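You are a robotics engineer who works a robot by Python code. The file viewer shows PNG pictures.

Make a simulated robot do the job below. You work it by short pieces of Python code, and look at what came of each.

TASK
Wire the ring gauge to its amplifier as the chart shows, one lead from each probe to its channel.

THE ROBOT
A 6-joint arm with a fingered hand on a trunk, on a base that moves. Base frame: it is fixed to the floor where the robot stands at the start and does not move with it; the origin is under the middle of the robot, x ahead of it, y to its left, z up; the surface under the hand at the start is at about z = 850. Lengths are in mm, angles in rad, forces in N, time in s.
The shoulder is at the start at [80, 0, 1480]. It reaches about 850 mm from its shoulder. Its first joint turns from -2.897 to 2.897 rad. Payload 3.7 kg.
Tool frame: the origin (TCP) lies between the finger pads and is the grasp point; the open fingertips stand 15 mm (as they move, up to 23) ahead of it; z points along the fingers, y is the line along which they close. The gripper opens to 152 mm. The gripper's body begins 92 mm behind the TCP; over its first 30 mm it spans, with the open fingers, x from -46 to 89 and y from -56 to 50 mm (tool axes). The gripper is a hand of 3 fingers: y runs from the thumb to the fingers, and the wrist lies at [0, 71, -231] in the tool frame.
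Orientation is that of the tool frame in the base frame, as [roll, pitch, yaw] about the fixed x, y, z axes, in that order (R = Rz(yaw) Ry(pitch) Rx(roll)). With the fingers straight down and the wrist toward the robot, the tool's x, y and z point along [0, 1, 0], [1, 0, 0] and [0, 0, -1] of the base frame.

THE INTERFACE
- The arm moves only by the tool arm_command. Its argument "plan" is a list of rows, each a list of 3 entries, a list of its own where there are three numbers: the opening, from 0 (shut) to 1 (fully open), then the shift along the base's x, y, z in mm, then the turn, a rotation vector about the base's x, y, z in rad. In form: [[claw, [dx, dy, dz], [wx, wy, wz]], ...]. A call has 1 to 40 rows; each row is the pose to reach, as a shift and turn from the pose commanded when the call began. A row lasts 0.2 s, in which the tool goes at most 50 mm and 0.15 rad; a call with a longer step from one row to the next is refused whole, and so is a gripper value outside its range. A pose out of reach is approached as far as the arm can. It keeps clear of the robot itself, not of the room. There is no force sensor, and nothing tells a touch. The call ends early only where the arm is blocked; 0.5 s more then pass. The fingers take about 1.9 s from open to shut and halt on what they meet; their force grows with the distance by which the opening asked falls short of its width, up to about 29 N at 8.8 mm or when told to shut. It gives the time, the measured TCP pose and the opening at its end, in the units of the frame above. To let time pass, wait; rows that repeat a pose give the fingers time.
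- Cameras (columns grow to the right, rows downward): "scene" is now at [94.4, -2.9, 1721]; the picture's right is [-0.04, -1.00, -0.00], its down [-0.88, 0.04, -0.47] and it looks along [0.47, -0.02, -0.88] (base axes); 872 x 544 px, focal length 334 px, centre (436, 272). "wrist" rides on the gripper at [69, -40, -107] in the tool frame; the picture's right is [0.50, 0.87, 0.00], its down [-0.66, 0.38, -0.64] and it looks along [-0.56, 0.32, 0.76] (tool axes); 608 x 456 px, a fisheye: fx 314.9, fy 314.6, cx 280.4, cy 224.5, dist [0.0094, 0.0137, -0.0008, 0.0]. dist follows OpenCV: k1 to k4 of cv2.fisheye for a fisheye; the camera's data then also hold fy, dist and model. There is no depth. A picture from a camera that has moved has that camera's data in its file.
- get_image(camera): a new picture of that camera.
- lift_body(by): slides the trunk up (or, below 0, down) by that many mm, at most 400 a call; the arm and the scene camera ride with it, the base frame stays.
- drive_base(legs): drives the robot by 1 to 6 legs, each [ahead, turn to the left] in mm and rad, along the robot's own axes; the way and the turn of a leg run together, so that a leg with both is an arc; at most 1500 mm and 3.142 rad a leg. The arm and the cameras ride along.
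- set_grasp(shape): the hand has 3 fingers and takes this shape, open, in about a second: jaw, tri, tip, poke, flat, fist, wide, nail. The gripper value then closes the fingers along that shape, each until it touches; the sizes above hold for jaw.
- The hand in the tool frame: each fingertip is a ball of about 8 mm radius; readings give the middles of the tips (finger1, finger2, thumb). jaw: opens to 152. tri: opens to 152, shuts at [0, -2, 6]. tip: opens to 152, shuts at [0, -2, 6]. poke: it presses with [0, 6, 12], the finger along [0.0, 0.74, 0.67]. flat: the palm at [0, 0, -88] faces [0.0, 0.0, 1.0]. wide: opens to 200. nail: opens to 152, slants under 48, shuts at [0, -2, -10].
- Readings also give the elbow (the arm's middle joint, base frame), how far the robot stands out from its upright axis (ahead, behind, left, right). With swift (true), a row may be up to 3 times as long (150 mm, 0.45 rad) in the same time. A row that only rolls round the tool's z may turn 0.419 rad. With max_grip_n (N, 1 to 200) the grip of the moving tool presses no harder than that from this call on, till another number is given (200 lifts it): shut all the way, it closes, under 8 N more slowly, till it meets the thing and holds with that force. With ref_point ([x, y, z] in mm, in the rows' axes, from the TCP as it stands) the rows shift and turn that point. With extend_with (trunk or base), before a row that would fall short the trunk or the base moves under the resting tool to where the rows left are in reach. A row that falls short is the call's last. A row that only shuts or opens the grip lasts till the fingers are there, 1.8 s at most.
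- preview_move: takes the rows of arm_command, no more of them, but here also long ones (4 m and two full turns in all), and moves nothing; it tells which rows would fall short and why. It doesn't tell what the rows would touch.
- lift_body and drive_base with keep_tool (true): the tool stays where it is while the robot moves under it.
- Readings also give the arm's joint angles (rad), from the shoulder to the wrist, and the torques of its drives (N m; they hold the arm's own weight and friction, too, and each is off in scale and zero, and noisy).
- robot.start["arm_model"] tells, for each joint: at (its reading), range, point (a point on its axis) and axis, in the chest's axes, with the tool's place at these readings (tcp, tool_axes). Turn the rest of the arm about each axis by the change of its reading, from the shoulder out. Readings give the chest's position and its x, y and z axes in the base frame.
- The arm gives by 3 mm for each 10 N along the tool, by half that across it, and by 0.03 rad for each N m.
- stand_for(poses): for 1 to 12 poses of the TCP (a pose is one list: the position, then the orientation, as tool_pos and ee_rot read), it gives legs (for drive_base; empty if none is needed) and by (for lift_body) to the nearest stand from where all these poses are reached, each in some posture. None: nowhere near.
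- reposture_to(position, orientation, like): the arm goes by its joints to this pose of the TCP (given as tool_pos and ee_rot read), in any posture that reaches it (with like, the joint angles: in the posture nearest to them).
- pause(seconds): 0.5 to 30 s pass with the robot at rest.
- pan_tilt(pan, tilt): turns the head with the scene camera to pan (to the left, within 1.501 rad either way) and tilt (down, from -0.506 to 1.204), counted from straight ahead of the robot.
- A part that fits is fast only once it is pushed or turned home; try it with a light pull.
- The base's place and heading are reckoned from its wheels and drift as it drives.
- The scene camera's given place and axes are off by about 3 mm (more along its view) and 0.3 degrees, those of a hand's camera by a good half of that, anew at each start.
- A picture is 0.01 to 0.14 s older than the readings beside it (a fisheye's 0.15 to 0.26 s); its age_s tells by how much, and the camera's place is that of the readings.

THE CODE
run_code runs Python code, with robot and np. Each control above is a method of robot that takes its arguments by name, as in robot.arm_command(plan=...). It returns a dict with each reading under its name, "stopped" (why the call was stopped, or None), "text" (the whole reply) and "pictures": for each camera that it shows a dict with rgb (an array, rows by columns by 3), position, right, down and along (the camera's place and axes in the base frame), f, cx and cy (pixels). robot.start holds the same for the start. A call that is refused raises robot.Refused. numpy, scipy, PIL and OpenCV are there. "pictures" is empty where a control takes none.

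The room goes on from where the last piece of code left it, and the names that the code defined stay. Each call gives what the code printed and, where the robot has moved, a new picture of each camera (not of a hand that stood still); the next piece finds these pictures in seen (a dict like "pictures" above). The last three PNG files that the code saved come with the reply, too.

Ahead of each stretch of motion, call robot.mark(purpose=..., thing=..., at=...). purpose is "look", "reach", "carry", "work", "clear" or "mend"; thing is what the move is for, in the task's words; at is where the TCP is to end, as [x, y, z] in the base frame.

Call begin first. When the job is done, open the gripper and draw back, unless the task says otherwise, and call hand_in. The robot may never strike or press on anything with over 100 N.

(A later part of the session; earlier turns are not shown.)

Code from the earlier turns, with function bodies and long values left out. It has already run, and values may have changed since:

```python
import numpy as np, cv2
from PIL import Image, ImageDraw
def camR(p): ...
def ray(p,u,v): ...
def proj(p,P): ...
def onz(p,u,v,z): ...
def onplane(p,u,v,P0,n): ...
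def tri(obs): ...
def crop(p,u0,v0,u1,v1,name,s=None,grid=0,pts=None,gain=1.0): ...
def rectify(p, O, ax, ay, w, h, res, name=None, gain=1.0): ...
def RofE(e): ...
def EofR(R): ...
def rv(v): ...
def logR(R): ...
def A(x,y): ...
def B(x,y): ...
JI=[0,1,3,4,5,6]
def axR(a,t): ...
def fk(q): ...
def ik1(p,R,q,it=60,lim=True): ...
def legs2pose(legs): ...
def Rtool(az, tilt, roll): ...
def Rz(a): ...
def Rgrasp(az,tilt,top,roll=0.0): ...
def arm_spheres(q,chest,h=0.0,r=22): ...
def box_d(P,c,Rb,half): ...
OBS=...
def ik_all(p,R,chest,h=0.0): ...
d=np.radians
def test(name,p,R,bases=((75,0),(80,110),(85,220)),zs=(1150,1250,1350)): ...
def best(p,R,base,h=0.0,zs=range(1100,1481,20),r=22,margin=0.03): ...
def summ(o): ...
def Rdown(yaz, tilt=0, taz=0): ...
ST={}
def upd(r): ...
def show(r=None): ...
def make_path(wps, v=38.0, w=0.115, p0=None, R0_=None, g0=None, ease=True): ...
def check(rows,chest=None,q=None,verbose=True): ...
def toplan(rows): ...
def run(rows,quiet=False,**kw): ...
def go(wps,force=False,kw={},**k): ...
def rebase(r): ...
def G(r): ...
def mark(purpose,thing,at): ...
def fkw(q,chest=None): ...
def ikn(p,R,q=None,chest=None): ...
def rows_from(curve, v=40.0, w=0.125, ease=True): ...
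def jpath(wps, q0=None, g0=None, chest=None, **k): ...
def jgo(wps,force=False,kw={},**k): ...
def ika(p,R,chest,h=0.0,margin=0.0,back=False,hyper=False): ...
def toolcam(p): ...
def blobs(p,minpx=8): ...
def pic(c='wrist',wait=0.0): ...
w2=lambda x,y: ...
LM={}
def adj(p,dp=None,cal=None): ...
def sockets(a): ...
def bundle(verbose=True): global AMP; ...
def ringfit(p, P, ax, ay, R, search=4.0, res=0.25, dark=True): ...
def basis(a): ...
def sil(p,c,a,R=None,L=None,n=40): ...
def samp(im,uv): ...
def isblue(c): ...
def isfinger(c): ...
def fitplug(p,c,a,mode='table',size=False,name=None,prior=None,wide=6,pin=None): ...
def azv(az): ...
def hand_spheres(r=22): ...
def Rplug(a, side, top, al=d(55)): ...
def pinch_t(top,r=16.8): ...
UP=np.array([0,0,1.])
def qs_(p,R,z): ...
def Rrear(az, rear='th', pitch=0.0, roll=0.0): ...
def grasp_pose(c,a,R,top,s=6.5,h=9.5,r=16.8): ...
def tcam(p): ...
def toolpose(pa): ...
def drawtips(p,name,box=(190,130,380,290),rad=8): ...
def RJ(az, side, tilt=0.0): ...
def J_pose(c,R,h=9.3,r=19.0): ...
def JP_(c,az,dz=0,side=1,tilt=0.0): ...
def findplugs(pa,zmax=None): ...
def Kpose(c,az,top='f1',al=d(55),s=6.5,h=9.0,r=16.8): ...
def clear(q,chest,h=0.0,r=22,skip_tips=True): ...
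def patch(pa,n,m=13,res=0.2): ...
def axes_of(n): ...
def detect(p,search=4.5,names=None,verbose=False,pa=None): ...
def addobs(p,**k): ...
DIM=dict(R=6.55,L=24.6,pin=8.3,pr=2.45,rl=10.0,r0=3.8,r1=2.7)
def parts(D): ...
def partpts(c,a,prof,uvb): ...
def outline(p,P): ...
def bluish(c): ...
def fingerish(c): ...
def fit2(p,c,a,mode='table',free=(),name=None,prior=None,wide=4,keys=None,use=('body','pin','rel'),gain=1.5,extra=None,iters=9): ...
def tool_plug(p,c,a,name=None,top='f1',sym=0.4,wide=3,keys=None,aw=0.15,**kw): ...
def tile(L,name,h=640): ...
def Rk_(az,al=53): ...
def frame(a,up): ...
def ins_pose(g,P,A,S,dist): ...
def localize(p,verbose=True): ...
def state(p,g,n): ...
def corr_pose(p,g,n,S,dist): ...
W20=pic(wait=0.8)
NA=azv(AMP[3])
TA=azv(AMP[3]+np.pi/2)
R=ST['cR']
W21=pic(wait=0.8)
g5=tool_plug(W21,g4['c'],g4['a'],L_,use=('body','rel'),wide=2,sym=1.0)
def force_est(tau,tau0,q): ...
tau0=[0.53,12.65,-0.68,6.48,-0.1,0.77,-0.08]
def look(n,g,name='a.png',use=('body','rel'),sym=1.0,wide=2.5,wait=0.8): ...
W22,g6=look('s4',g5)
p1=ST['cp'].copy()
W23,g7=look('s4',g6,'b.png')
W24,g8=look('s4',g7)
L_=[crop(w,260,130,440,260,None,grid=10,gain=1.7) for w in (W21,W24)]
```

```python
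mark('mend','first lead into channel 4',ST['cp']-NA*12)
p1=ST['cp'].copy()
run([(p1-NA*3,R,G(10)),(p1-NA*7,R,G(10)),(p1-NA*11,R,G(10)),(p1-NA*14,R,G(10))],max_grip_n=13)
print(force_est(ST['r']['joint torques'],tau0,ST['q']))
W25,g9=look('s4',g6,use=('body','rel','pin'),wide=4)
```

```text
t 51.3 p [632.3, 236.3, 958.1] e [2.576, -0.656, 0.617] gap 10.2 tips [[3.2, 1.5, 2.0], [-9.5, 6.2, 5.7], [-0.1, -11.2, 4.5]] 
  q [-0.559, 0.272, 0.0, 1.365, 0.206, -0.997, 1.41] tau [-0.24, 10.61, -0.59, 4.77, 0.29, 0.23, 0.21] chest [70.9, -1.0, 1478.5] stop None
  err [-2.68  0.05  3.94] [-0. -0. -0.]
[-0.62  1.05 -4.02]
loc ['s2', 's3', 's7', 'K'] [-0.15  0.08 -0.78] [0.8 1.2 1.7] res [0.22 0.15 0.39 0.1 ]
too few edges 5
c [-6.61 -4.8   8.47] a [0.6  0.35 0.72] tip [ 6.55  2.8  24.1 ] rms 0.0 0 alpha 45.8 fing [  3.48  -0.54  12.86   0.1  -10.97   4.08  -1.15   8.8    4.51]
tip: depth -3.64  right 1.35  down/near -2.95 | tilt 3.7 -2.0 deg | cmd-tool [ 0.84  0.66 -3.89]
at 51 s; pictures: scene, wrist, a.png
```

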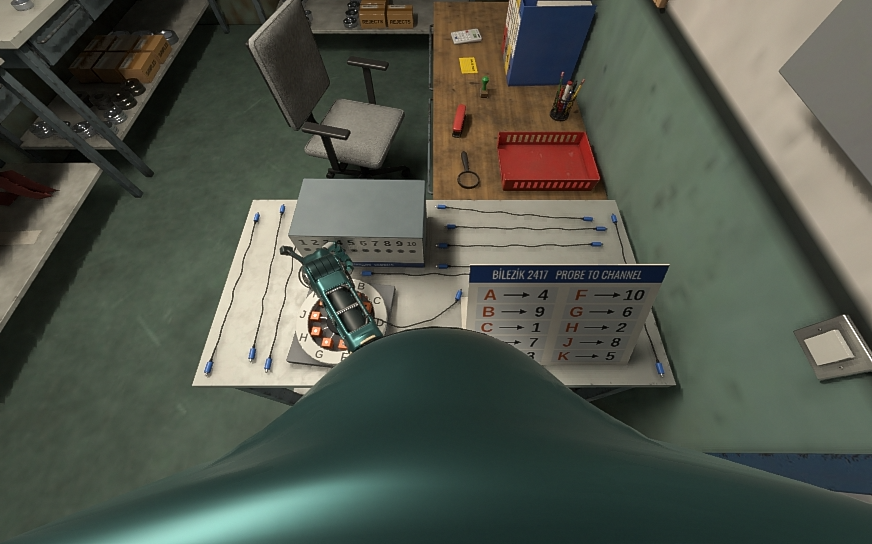

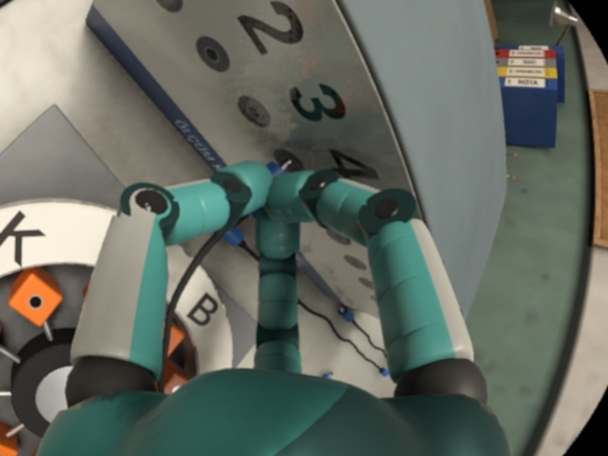

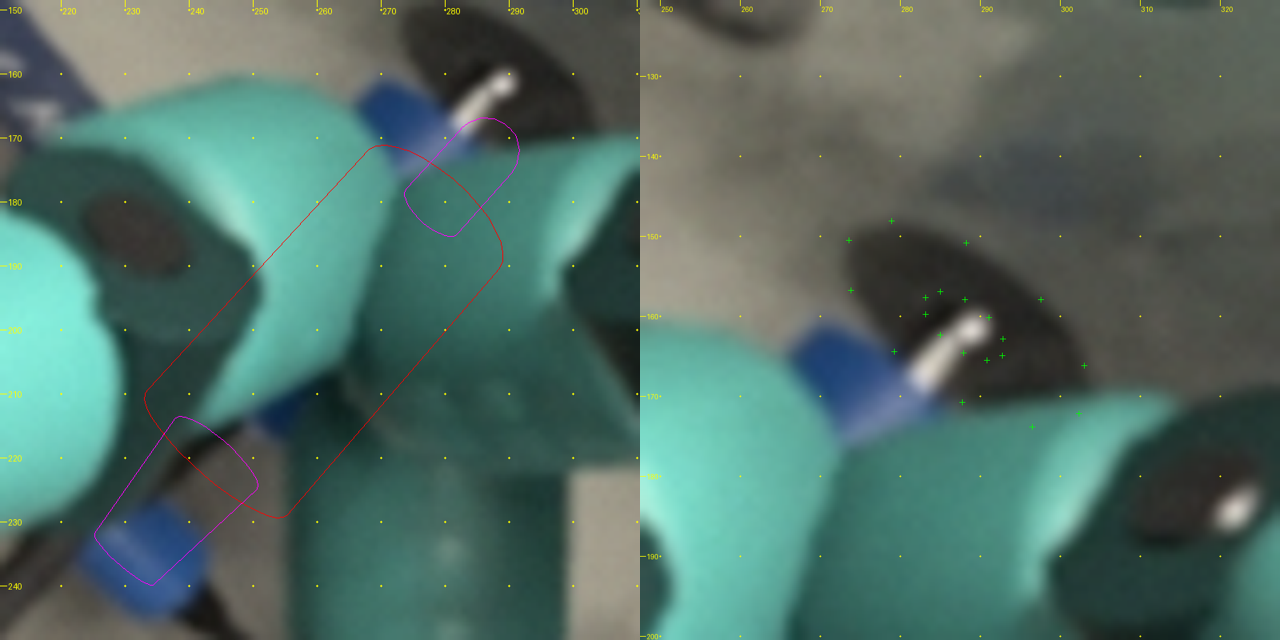

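```python
def overlay(w,n,depth,box=None,gain=1.7,half=45,back=12):
    pa=adj(w); A=-axes_of(n)[2]; c=LM[n]+A*(depth-DIM['pin']-DIM['L']/2); m=proj(pa,c)
    u0,v0=int(m[0]-half),int(m[1]-half); s=int(800/(2*half)); I=crop(w,u0,v0,u0+2*half,v0+2*half,None,s=s,grid=10,gain=gain); Dr=ImageDraw.Draw(I); T=lambda q:((q[0]-u0+.5)*s,(q[1]-v0+.5)*s)
    for k,v in parts(DIM).items():
        h=outline(pa,partpts(c,A,v,basis(A)))[1]; Dr.line([T(q) for q in h]+[T(h[0])],fill=(255,0,0) if k=='body' else (255,0,255))
    return I
tile([overlay(W25,'s4',2),overlay(W24,'s4',2)],'a.png'); tile([overlay(W22,'s4',2),overlay(W21,'s4',2)],'b.png')
tp,tR=toolpose(adj(W25)); print((W25['tips']@tR.T+tp-LM['s4'])@np.stack([NA,TA,UP],1))
```

```text
[[-22.34   0.09  15.19]
 [-26.13 -10.62   6.94]
 [-26.07   9.17   6.13]]
at 51 s; pictures: a.png, b.png
```

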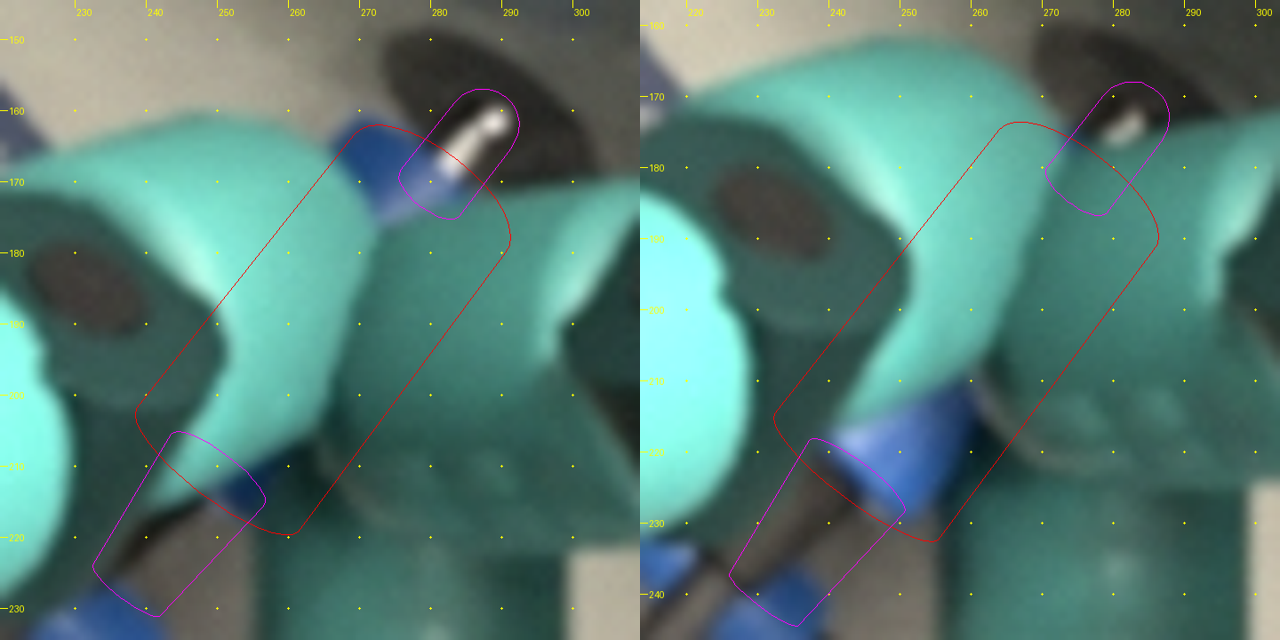

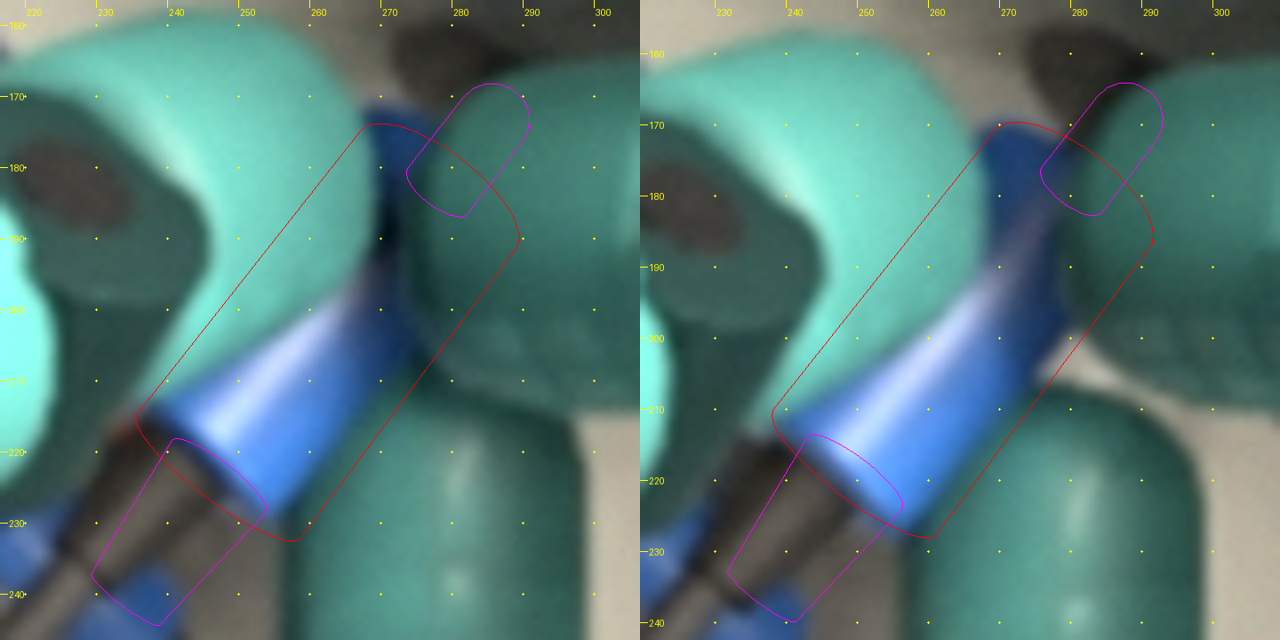

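```python
p1=ST['cp'].copy()
run([(p1-NA*2,R,G(10)),(p1-NA*4,R,G(10))])
print(force_est(ST['r']['joint torques'],tau0,ST['q']))
W26=pic(wait=0.8); W26['id']='W26'; addobs(W26); localize(W26)
tp,tR=toolpose(adj(W26)); print(ST['cp']-tp); print((W26['tips']@tR.T+tp-LM['s4'])@np.stack([NA,TA,UP],1))
tile([overlay(W25,'s4',2),overlay(W26,'s4',2)],'a.png')
```

```text
t 52.2 p [628.8, 236.9, 955.8] e [2.583, -0.653, 0.617] gap 9.4 tips [[6.1, 2.9, 2.9], [-8.2, 5.8, 4.5], [0.3, -10.6, 4.5]] 
  q [-0.564, 0.26, 0.0, 1.379, 0.202, -1.004, 1.419] tau [0.72, 13.56, -0.62, 6.05, -0.15, 0.87, -0.05] chest [71.4, -1.0, 1478.4] stop None
  err [-2.19  0.4   1.64] [-0.  0.  0.]
[ 2.06  0.54 -1.7 ]
loc ['s2', 's3', 'K'] [-1.11 -0.28 -0.15] [-1.   1.8  1.8] res [0.06 0.14 0.1 ]
[ 3.75  0.26 -1.66]
[[-26.41   0.48  14.66]
 [-33.28  -9.32   6.16]
 [-32.65   9.05   4.37]]
at 52 s; pictures: scene, wrist, a.png
```

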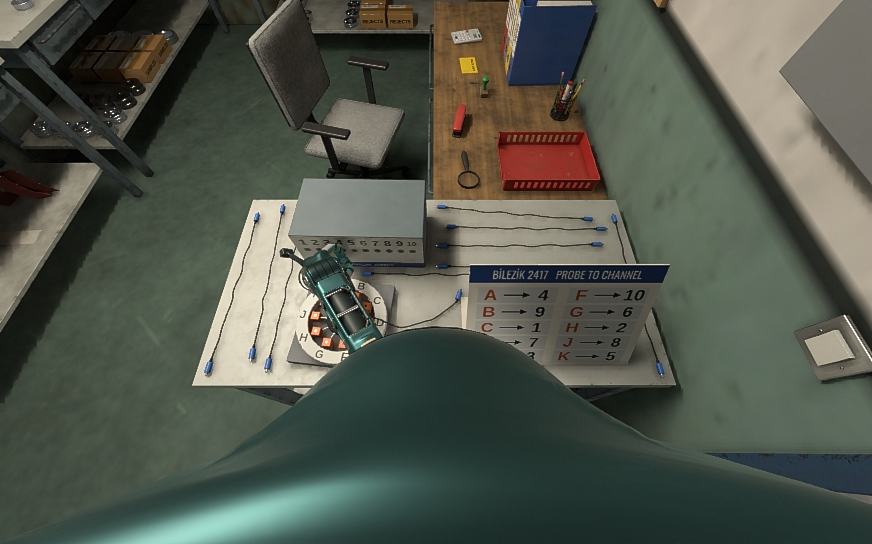

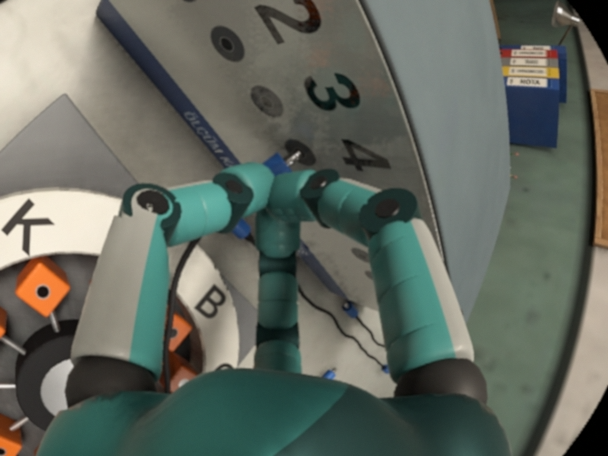

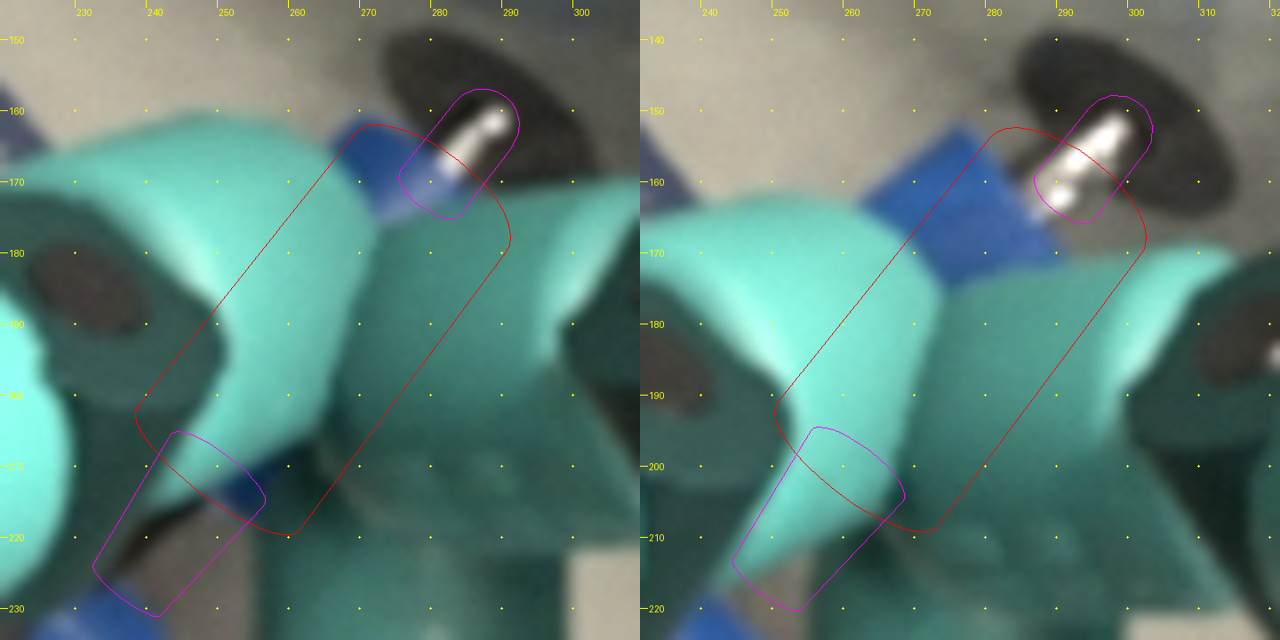

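```python
p1=ST['cp'].copy()
run([(p1+UP*3-NA*0.5,R,G(10)),(p1+UP*6-NA*1,R,G(10))])
W27=pic(wait=0.8); W27['id']='W27'; addobs(W27); localize(W27)
tp,tR=toolpose(adj(W27)); print(ST['cp']-tp); print((W27['tips']@tR.T+tp-LM['s4'])@np.stack([NA,TA,UP],1))
tile([overlay(W26,'s4',2,half=60),overlay(W27,'s4',2,half=60)],'a.png')
```

```text
t 53.1 p [628.0, 236.4, 962.7] e [2.584, -0.653, 0.615] gap 5.0 tips [[8.1, 4.3, 5.7], [-6.6, 5.0, 5.4], [-0.5, -8.9, 5.1]] 
  q [-0.564, 0.26, 0.0, 1.405, 0.199, -1.026, 1.424] tau [0.02, 12.34, -0.74, 6.42, -0.25, 0.73, 0.01] chest [71.2, -0.8, 1478.4] stop None
  err [-1.99 -0.16  2.54] [0. 0. 0.]
loc ['s2', 's3', 's7', 'K'] [-0.04  0.35  0.76] [-0.2  0.3  1.8] res [0.2  0.07 0.14 0.09]
[ 1.97  0.41 -2.41]
[[-21.94  -0.02  21.35]
 [-31.06  -7.93  12.92]
 [-31.42   7.12  10.97]]
at 53 s; pictures: scene, wrist, a.png
```

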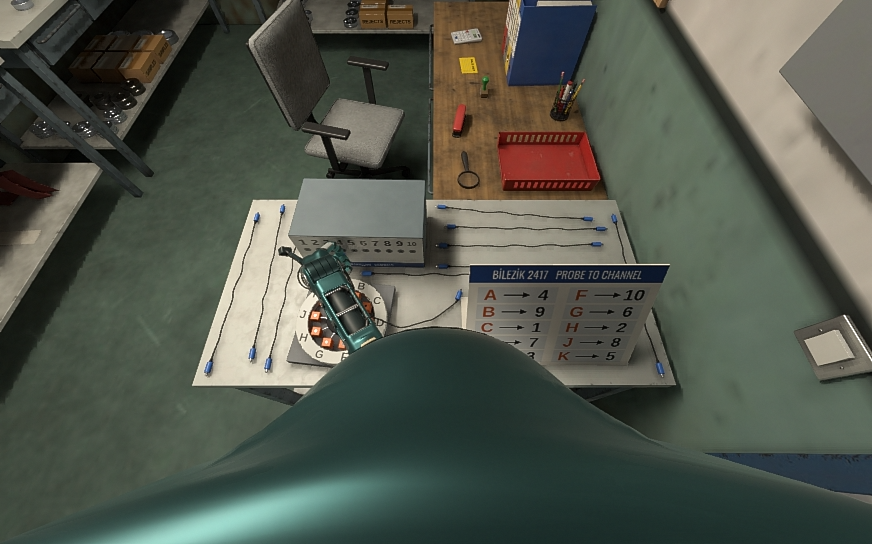

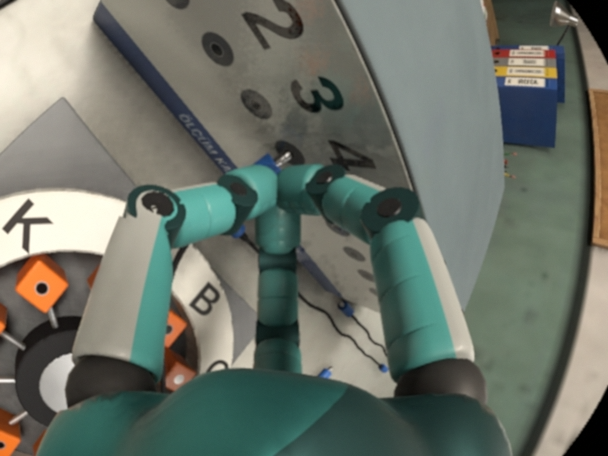

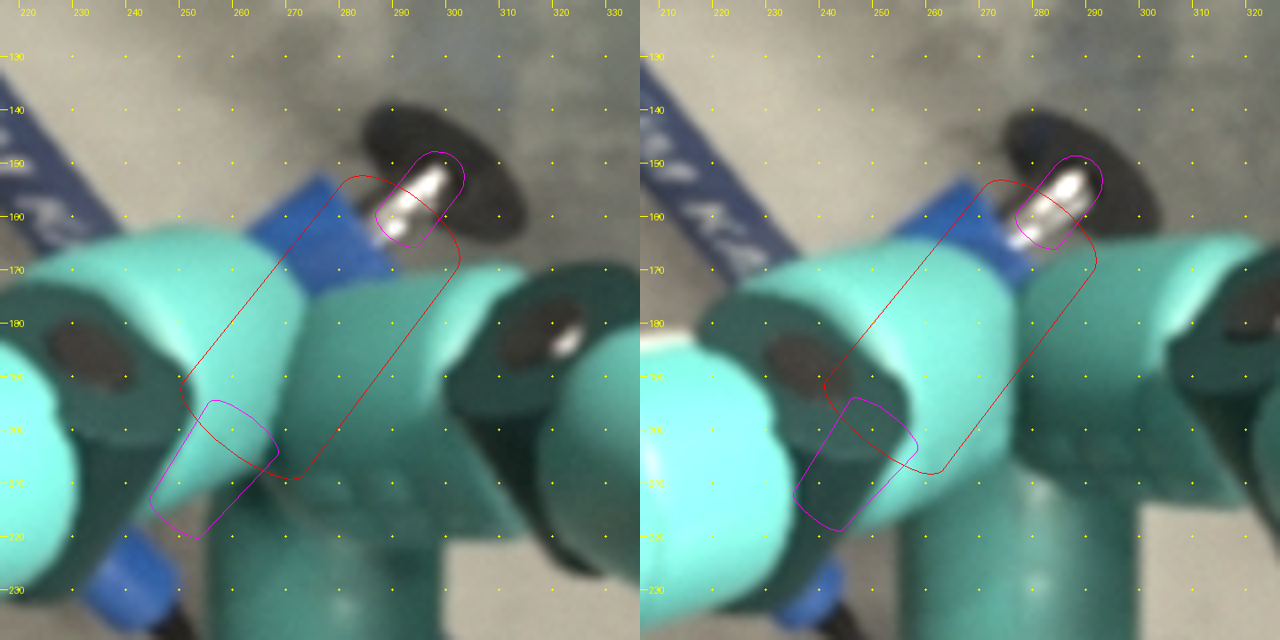

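```python
p1=ST['cp'].copy()
run([(p1-NA*4,R,G(17)),(p1-NA*9,R,G(24))])
W28=pic(wait=0.8); W28['id']='W28'; addobs(W28); localize(W28)
def fit_hang(w,n,a0,depth=2.0,name=None,sig=0.5):
    A=-axes_of(n)[2]; ax,ay,_=axes_of(n); a0=np.array(a0,float); a0/=np.linalg.norm(a0); h=DIM['L']/2+DIM['pin']-DIM['pr']
    def prior(c,a):
        e=c+a*h-LM[n]; return np.array([e@ax,e@ay])/sig
    f=fit2(adj(w),LM[n]+A*(depth-DIM['pr'])-a0*h,a0,mode='hand',prior=prior,name=name,wide=5,use=('body','rel'))
    e=f['c']+f['a']*(DIM['L']/2+DIM['pin'])-LM[n]
    print('tip depth %.1f right %.1f down %.1f; tilt right %.1f down %.1f; rms %.2f n %d'%(e@A,e@ax,e@ay,np.degrees(np.arcsin(f['a']@ax)),np.degrees(np.arcsin(f['a']@ay)),f['rms'],f['n'])); return f
h=fit_hang(W28,'s4',NA+UP*0.45,name='a.png')
```

```text
t 54.0 p [618.5, 237.4, 962.8] e [2.58, -0.653, 0.616] gap 32.1 tips [[21.5, 12.3, 5.2], [-21.0, 12.3, 6.0], [0.4, -23.8, 6.5]] 
  q [-0.579, 0.236, 0.0, 1.442, 0.187, -1.038, 1.445] tau [0.63, 13.13, -0.55, 5.72, -0.14, 0.87, -0.04] chest [71.1, -0.9, 1478.4] stop None
  err [-2.51  0.28  2.64] [-0.  0.  0.]
loc ['s2', 's3', 's6', 's7', 's8', 'C', 'K'] [-0.2   0.12  0.91] [-0.3  1.9  0.4] res [0.11 0.05 0.24 0.08 0.08 0.38 0.43]
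tip depth -1.2 right -0.7 down -1.0; tilt right 3.2 down -21.2; rms 0.20 n 79
at 54 s; pictures: scene, wrist, a.png
```

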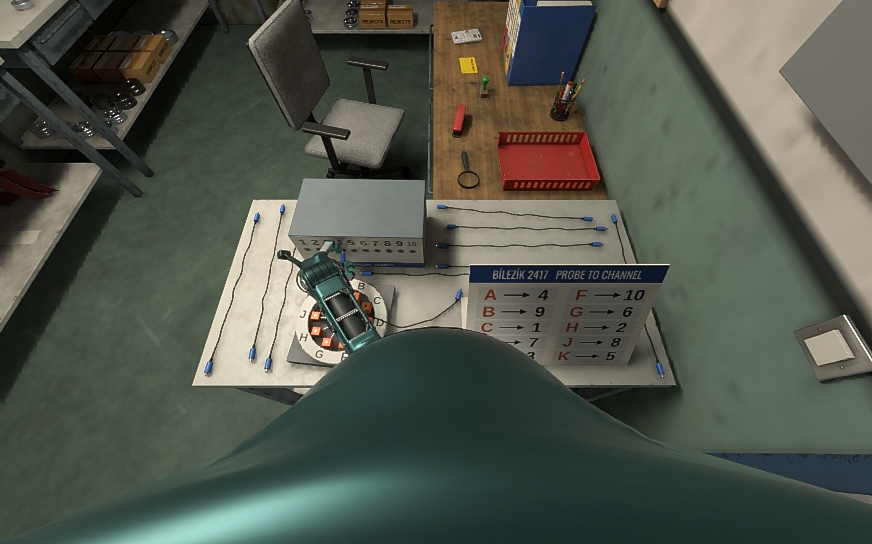

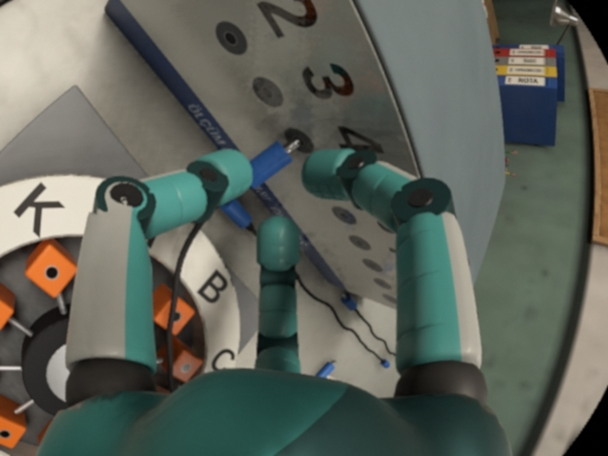

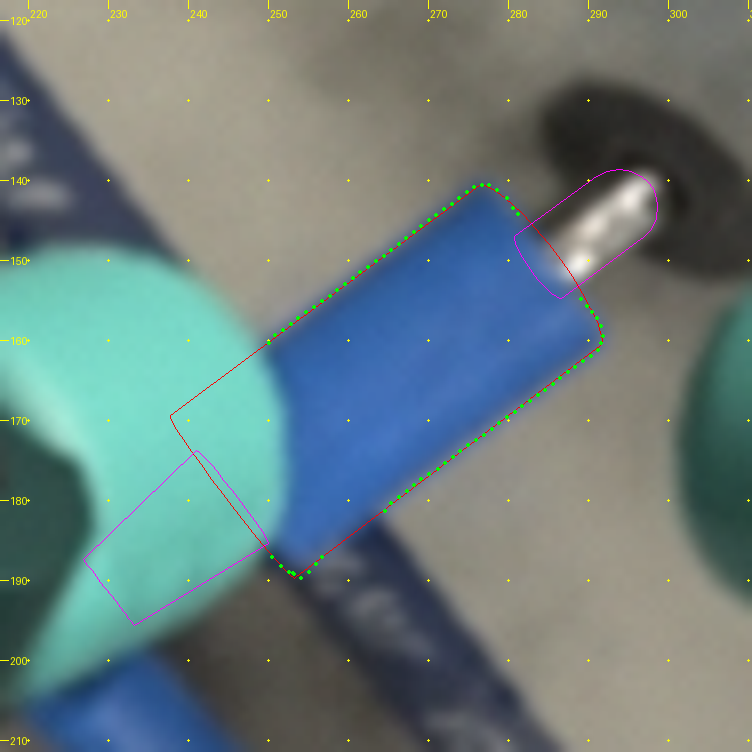

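```python
OBS['amp']=(np.array([759,180,928.]),Rz(-0.0625),np.array([100,173,78.]))
OFF=np.array([2.4,0.2,-2.6])
Rp=Rplug(NA,UP,'f1',d(72))
hc,ha=h['c'],h['a']
pin_=hc-ha*5.5
Pp=pin_-UP*4.0-Rp@pinch_t('f1',22); print(Pp,ST['p'])
mark('mend','first lead into channel 4',Pp)
go([(Pp+OFF-NA*22+UP*3,Rp,G(24))],v=15,w=0.1)
W29=pic(wait=0.8); W29['id']='W29'; addobs(W29); localize(W29)
L_=[]; h2=fit_hang(W29,'s4',ha,depth=0,name=L_,sig=3.0); h1=fit_hang(W28,'s4',ha,depth=0,name=L_,sig=3.0); tile(L_,'a.png')
hh=DIM['L']/2+DIM['pin']-DIM['pr']
for x in (hh,0,-12.5):
    X,res=tri([(adj(w),*proj(adj(w),f_['c']+f_['a']*x)) for w,f_ in((W28,h1),(W29,h2))]); print(x,(X-LM['s4'])@np.stack([NA,TA,UP],1),res)
```

```text
[631.54 238.02 943.51] [618.5 237.4 962.8]
rows 6 q end [-0.66  0.1   1.24  0.01 -0.34  1.36] min q5 -0.96 min q3 1.24 {'amp': (14, 17, 0), 'chart': (213, 10, 5), 'gauge': (48, 24, 5), 'wall': (556, 0, 0), 'table': (68, 24, 5), 'ring': (24, 24, 5)}
t 55.6 p [609.5, 240.7, 946.1] e [2.146, -0.963, 1.017] gap 32.9 tips [[21.5, 12.3, 5.2], [-21.0, 12.3, 6.0], [0.4, -23.8, 6.5]] 
  q [-0.663, 0.089, 0.0, 1.267, -0.003, -0.363, 1.374] tau [0.74, 9.92, -0.7, 5.88, -0.36, 1.13, -0.01] chest [71.3, -0.6, 1478.4] stop None
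  err [-2.49  1.11  2.19] [-0.  0. -0.]
loc ['s2', 's3', 's6', 's7', 's8', 's9'] [-1.06 -0.71 -1.14] [-3.6  1.9 -0. ] res [0.2  0.23 0.09 0.04 0.19 0.05]
tip depth -2.7 right -1.4 down -1.4; tilt right 1.7 down -24.7; rms 0.19 n 119
tip depth -1.8 right -1.5 down -2.3; tilt right 2.1 down -23.2; rms 0.17 n 79
19.25 [-2.54  0.15 -0.99] [array([-0. , -0.1]), array([0., 0.])]
0 [-20.32   0.68  -9.15] [array([-0.1, -0.1]), array([0.1, 0.1])]
-12.5 [-31.98   1.09 -14.37] [array([-0.1, -0.2]), array([0.2, 0.2])]
at 56 s; pictures: scene, wrist, a.png
```

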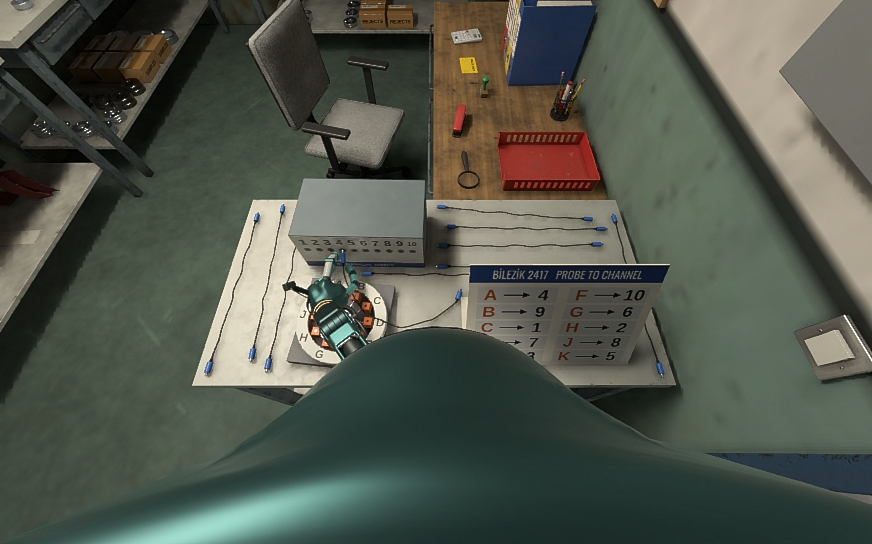

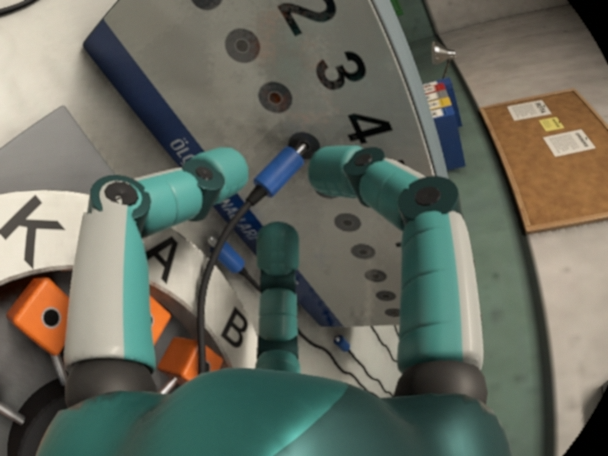

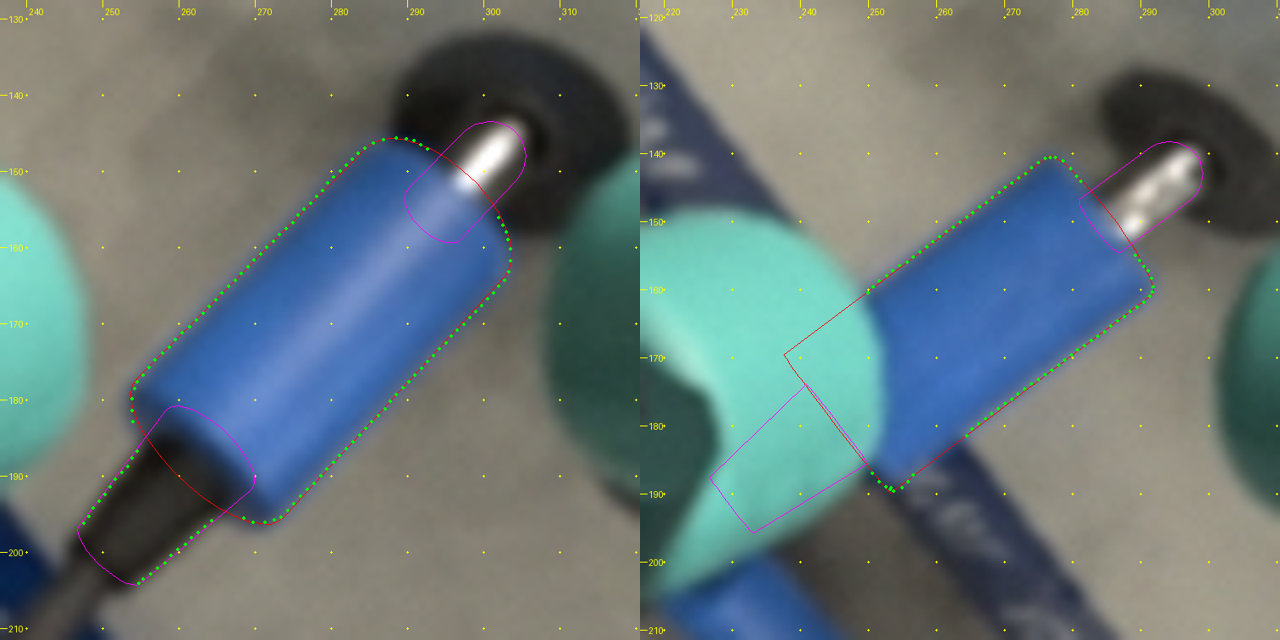

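```python
DIM.update(R=6.72,L=25.45,pin=9.45,pr=2.6,r0=3.95,r1=2.72); PL=DIM['L']
tp,tR=toolpose(adj(W29)); OFF=0.5*OFF+0.5*(ST['cp']-tp); print(OFF,ST['cp']-tp)
Sx=lambda a,b,c: LM['s4']+NA*a+TA*b+UP*c
Pa=Sx(-25.5,0.8,-19)-Rp@pinch_t('f1',22)+OFF
Pb=Sx(-25.5,0.8,-18)-Rp@pinch_t('f1',16.5)+OFF
Pc=Sx(-28.5,0,-5.8)-Rp@pinch_t('f1',16.0)+OFF
go([(Pa,Rp,G(22)),(Pb,Rp,G(16.5)),(Pc,Rp,G(16.0))],v=7,force=True)
W30=pic(wait=0.8); W30['id']='W30'; addobs(W30); localize(W30)
L_=[]; h3=fit_hang(W30,'s4',NA+UP*0.1,depth=0,name=L_,sig=0.3); L_.append(overlay(W30,'s4',0)); tile(L_,'a.png')
tp,tR=toolpose(adj(W30)); print(ST['cp']-tp); print((W30['tips']@tR.T+tp-LM['s4'])@np.stack([NA,TA,UP],1))
```

```text
[ 2.65 -0.09 -2.15] [ 2.9  -0.38 -1.7 ]
rows 8 q end [-0.62  0.14  1.2   0.12 -0.34  1.23] min q5 -0.34 min q3 1.12 {'amp': (6, 17, 3), 'chart': (204, 10, 3), 'gauge': (39, 24, 4), 'wall': (556, 0, 0), 'table': (59, 24, 4), 'ring': (15, 29, 4)}
t 57.6 p [628.7, 236.6, 946.2] e [2.152, -0.963, 1.012] gap 14.2 tips [[11.2, 6.6, 5.0], [-11.5, 5.8, 5.0], [0.2, -14.6, 5.5]] 
  q [-0.616, 0.129, 0.0, 1.222, 0.106, -0.361, 1.246] tau [0.25, 11.22, -0.69, 6.24, -0.42, 1.04, -0.03] chest [71.4, -0.7, 1478.4] stop None
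  err [-2.58  0.73  0.58] [-0.  0. -0.]
loc ['s2', 's3', 's6', 's7', 's8', 'K'] [-0.42 -1.75 -0.57] [ 0.3  1.2 -0.1] res [0.1  0.23 0.15 0.02 0.09 0.02]
tip depth -5.0 right 0.6 down 1.8; tilt right 14.2 down 44.8; rms 0.32 n 13
[ 2.76  0.22 -1.66]
[[-23.    -0.39  13.95]
 [-29.29 -11.13  -5.06]
 [-28.83  12.39  -5.38]]
at 58 s; pictures: scene, wrist, a.png
```

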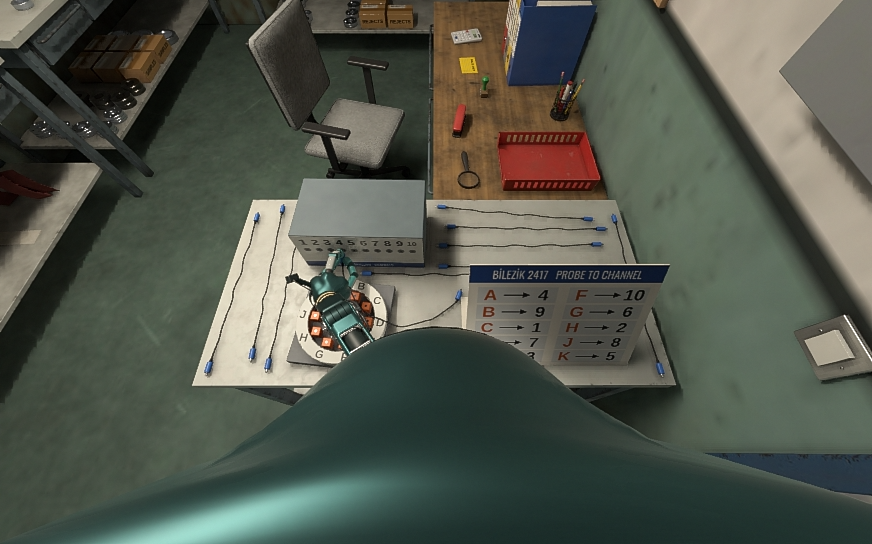

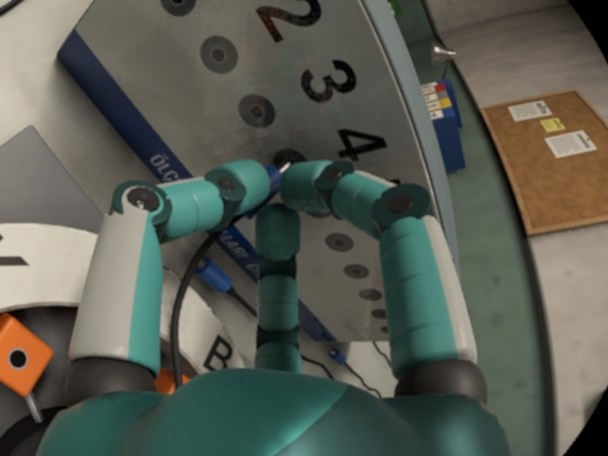

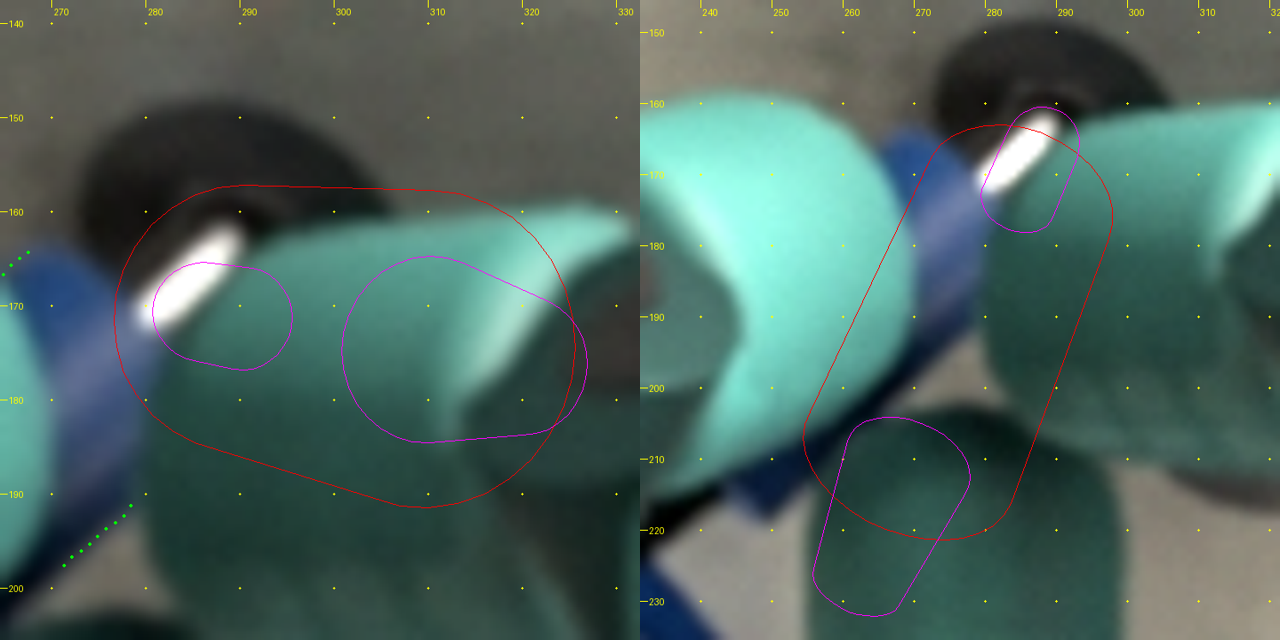

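```python
p1=ST['cp'].copy()
aH=NA*np.cos(d(25))+UP*np.sin(d(25)); Rh=Rplug(aH,UP,'f1',d(58)); uH=np.cross(aH,TA); uH*=np.sign(uH[2])
Pa=LM['s4']-aH*29.5-uH*3.5-Rh@pinch_t('f1',21)+OFF
go([(p1,None,G(22)),(Pa-aH*2,Rh,G(22))],v=7,w=0.07,force=True)
W31=pic(wait=0.8); W31['id']='W31'; addobs(W31); localize(W31)
L_=[]; h3=fit_hang(W31,'s4',aH,depth=0,name=L_,sig=1.0); L_.append(crop(W31,190,110,380,290,None,gain=1.5)); tile(L_,'a.png')
tp,tR=toolpose(adj(W31)); print(ST['cp']-tp); print((W31['tips']@tR.T+tp-h3['c'])@frame(h3['a'],UP))
```

```text
row 3 no IK near [-0.64  0.15  1.08 -0.05 -0.16  1.35] [631.27 235.87 938.84]
t 59.2 p [629.1, 236.2, 939.6] e [1.884, -1.023, 1.241] gap 27.5 tips [[19.0, 11.1, 6.1], [-19.0, 10.9, 6.2], [-0.5, -22.0, 6.2]] 
  q [-0.641, 0.155, 0.0, 1.019, -0.405, -0.068, 1.676] tau [0.89, 11.49, -0.62, 5.68, -0.3, 1.11, -0.11] chest [71.1, -0.8, 1478.4] stop None
  err [-2.16  0.33  2.98] [0.   0.04 0.  ]
loc ['s2', 's3', 's6', 's7', 's8', 's9', 'K'] [-1.48  0.41  0.43] [1.1 0.4 0.4] res [0.16 0.12 0.16 0.07 0.05 0.16 0.05]
tip depth -2.1 right -1.2 down -1.1; tilt right 2.1 down -30.8; rms 0.34 n 119
[ 3.16 -0.03 -5.28]
[[ 13.48  -2.23  25.45]
 [ -6.93 -21.37  -0.26]
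 [ -8.74  16.33   0.2 ]]
at 59 s; pictures: scene, wrist, a.png
```

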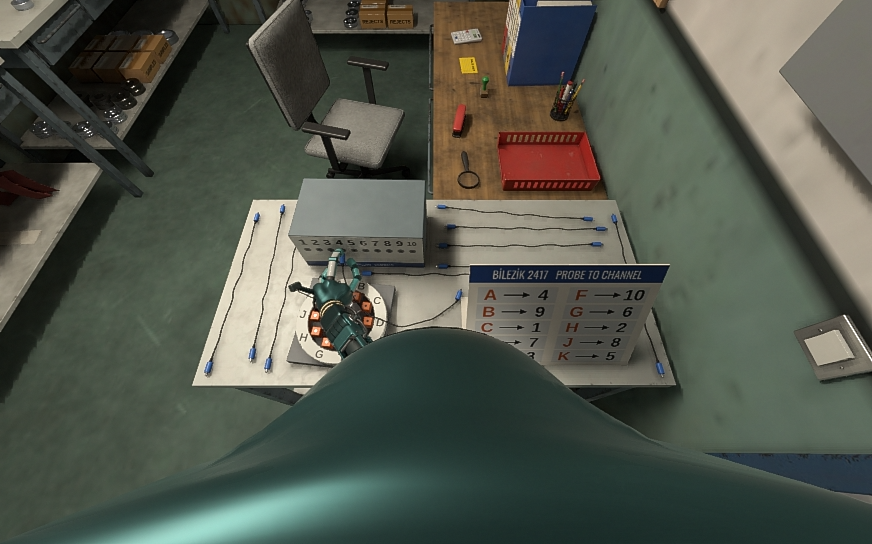

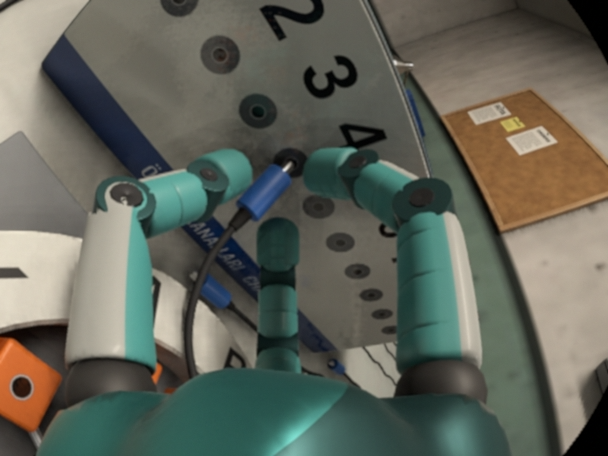

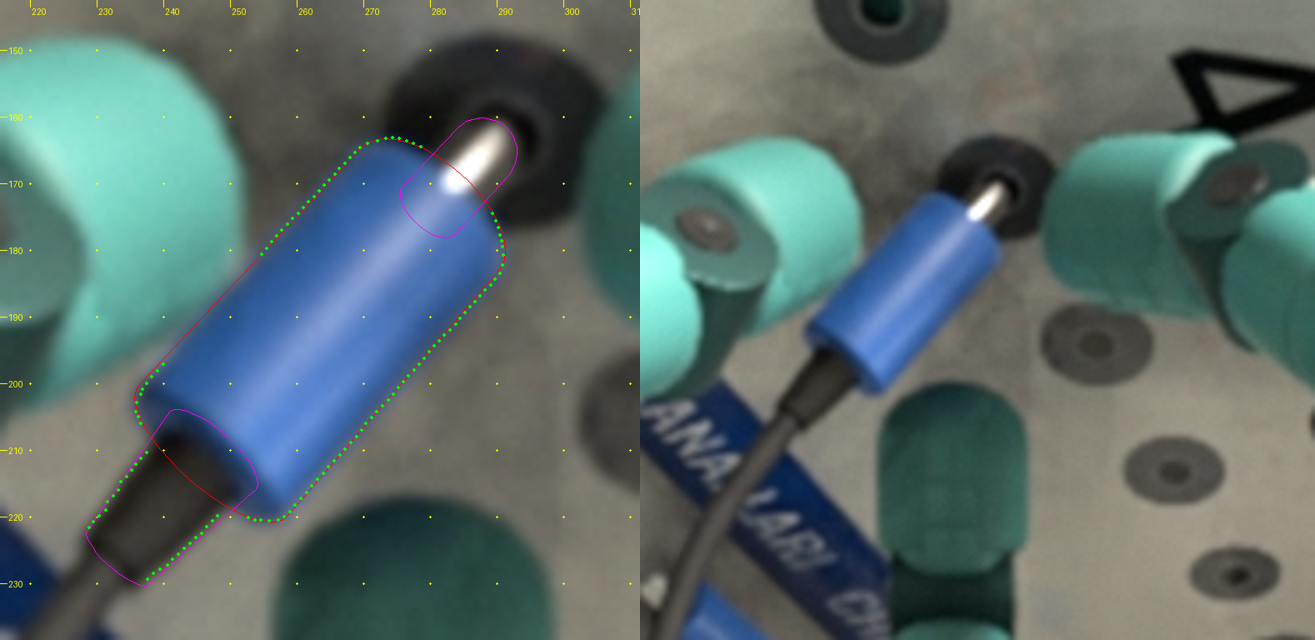

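```python
aH=h3['a']; FH=frame(aH,UP); uH=FH[:,2]
Rh=Rplug(NA,UP,'f1',d(77))
Pa=LM['s4']-aH*29.0-uH*3.5-Rh@pinch_t('f1',16)+OFF
print(Pa-ST['cp'])
go([(Pa,Rh,G(22))],v=5,w=0.05,force=True)
W32=pic(wait=0.8); W32['id']='W32'; addobs(W32); localize(W32)
L_=[]; h4=fit_hang(W32,'s4',aH,depth=0,name=L_,sig=0.2); tp,tR=toolpose(adj(W32)); print(ST['cp']-tp); print((W32['tips']@tR.T+tp-h4['c'])@frame(h4['a'],UP))
run([(ST['cp'],Rh,G(18)),(ST['cp'],Rh,G(13))],max_grip_n=9)
W33=pic(wait=0.8); W33['id']='W33'; addobs(W33); localize(W33)
h5=fit_hang(W33,'s4',h4['a'],depth=0,name=L_,sig=0.2); tp,tR=toolpose(adj(W33)); print(ST['cp']-tp); print((W33['tips']@tR.T+tp-h5['c'])@frame(h5['a'],UP)); tile(L_,'a.png')
```

```text
[ 4.65  0.71 -3.38]
row 0 no IK near [-0.64  0.15  1.02 -0.41 -0.07  1.68] [632.05 235.99 936.05]
t 60.3 p [633.9, 237.1, 939.1] e [2.075, -0.984, 1.077] gap 27.5 tips [[19.0, 11.1, 6.1], [-19.0, 10.9, 6.2], [-0.5, -22.0, 6.2]] 
  q [-0.618, 0.157, 0.0, 1.11, 0.089, -0.239, 1.237] tau [0.63, 10.74, -0.57, 6.19, -0.26, 1.03, -0.1] chest [71.3, -0.7, 1478.4] stop None
  err [-2.02  0.52  5.85] [-0.    0.04  0.  ]
loc ['s2', 's3', 's6', 's7', 's8', 'K'] [-1.69 -0.03  0.21] [-2.9 -0.2 -0.5] res [0.21 0.47 0.06 0.05 0.09 0.03]
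tip depth -0.8 right -0.4 down 0.2; tilt right 4.5 down -25.9; rms 0.36 n 138
[ 2.5  -0.09 -5.49]
[[ 15.48  -0.72  19.26]
 [ -4.76 -20.45  -6.14]
 [ -8.03  17.15  -5.33]]
t 62.4 p [633.6, 236.8, 938.9] e [2.071, -0.984, 1.079] gap 20.2 tips [[9.7, 6.5, 3.0], [-12.1, 7.7, 4.0], [0.4, -17.0, 5.2]] 
  q [-0.618, 0.159, 0.0, 1.105, 0.089, -0.234, 1.236] tau [1.25, 11.11, -0.67, 4.99, -0.16, 0.89, 0.08] chest [70.6, -1.0, 1478.5] stop None
  err [-2.32  0.22  5.65] [-0.    0.04 -0.  ]
loc ['s2', 's3', 's6', 's7', 'K'] [-2.59 -0.62  1.01] [-0.5  0.9  3. ] res [0.26 0.21 0.06 0.03 0.08]
tip depth -1.8 right -1.4 down -1.0; tilt right 5.4 down -26.4; rms 0.41 n 80
[ 3.47  0.33 -5.71]
[[  6.32  -3.65  12.62]
 [ -3.95 -16.04  -2.18]
 [ -6.75  11.52  -2.96]]
at 62 s; pictures: scene, wrist, a.png
```

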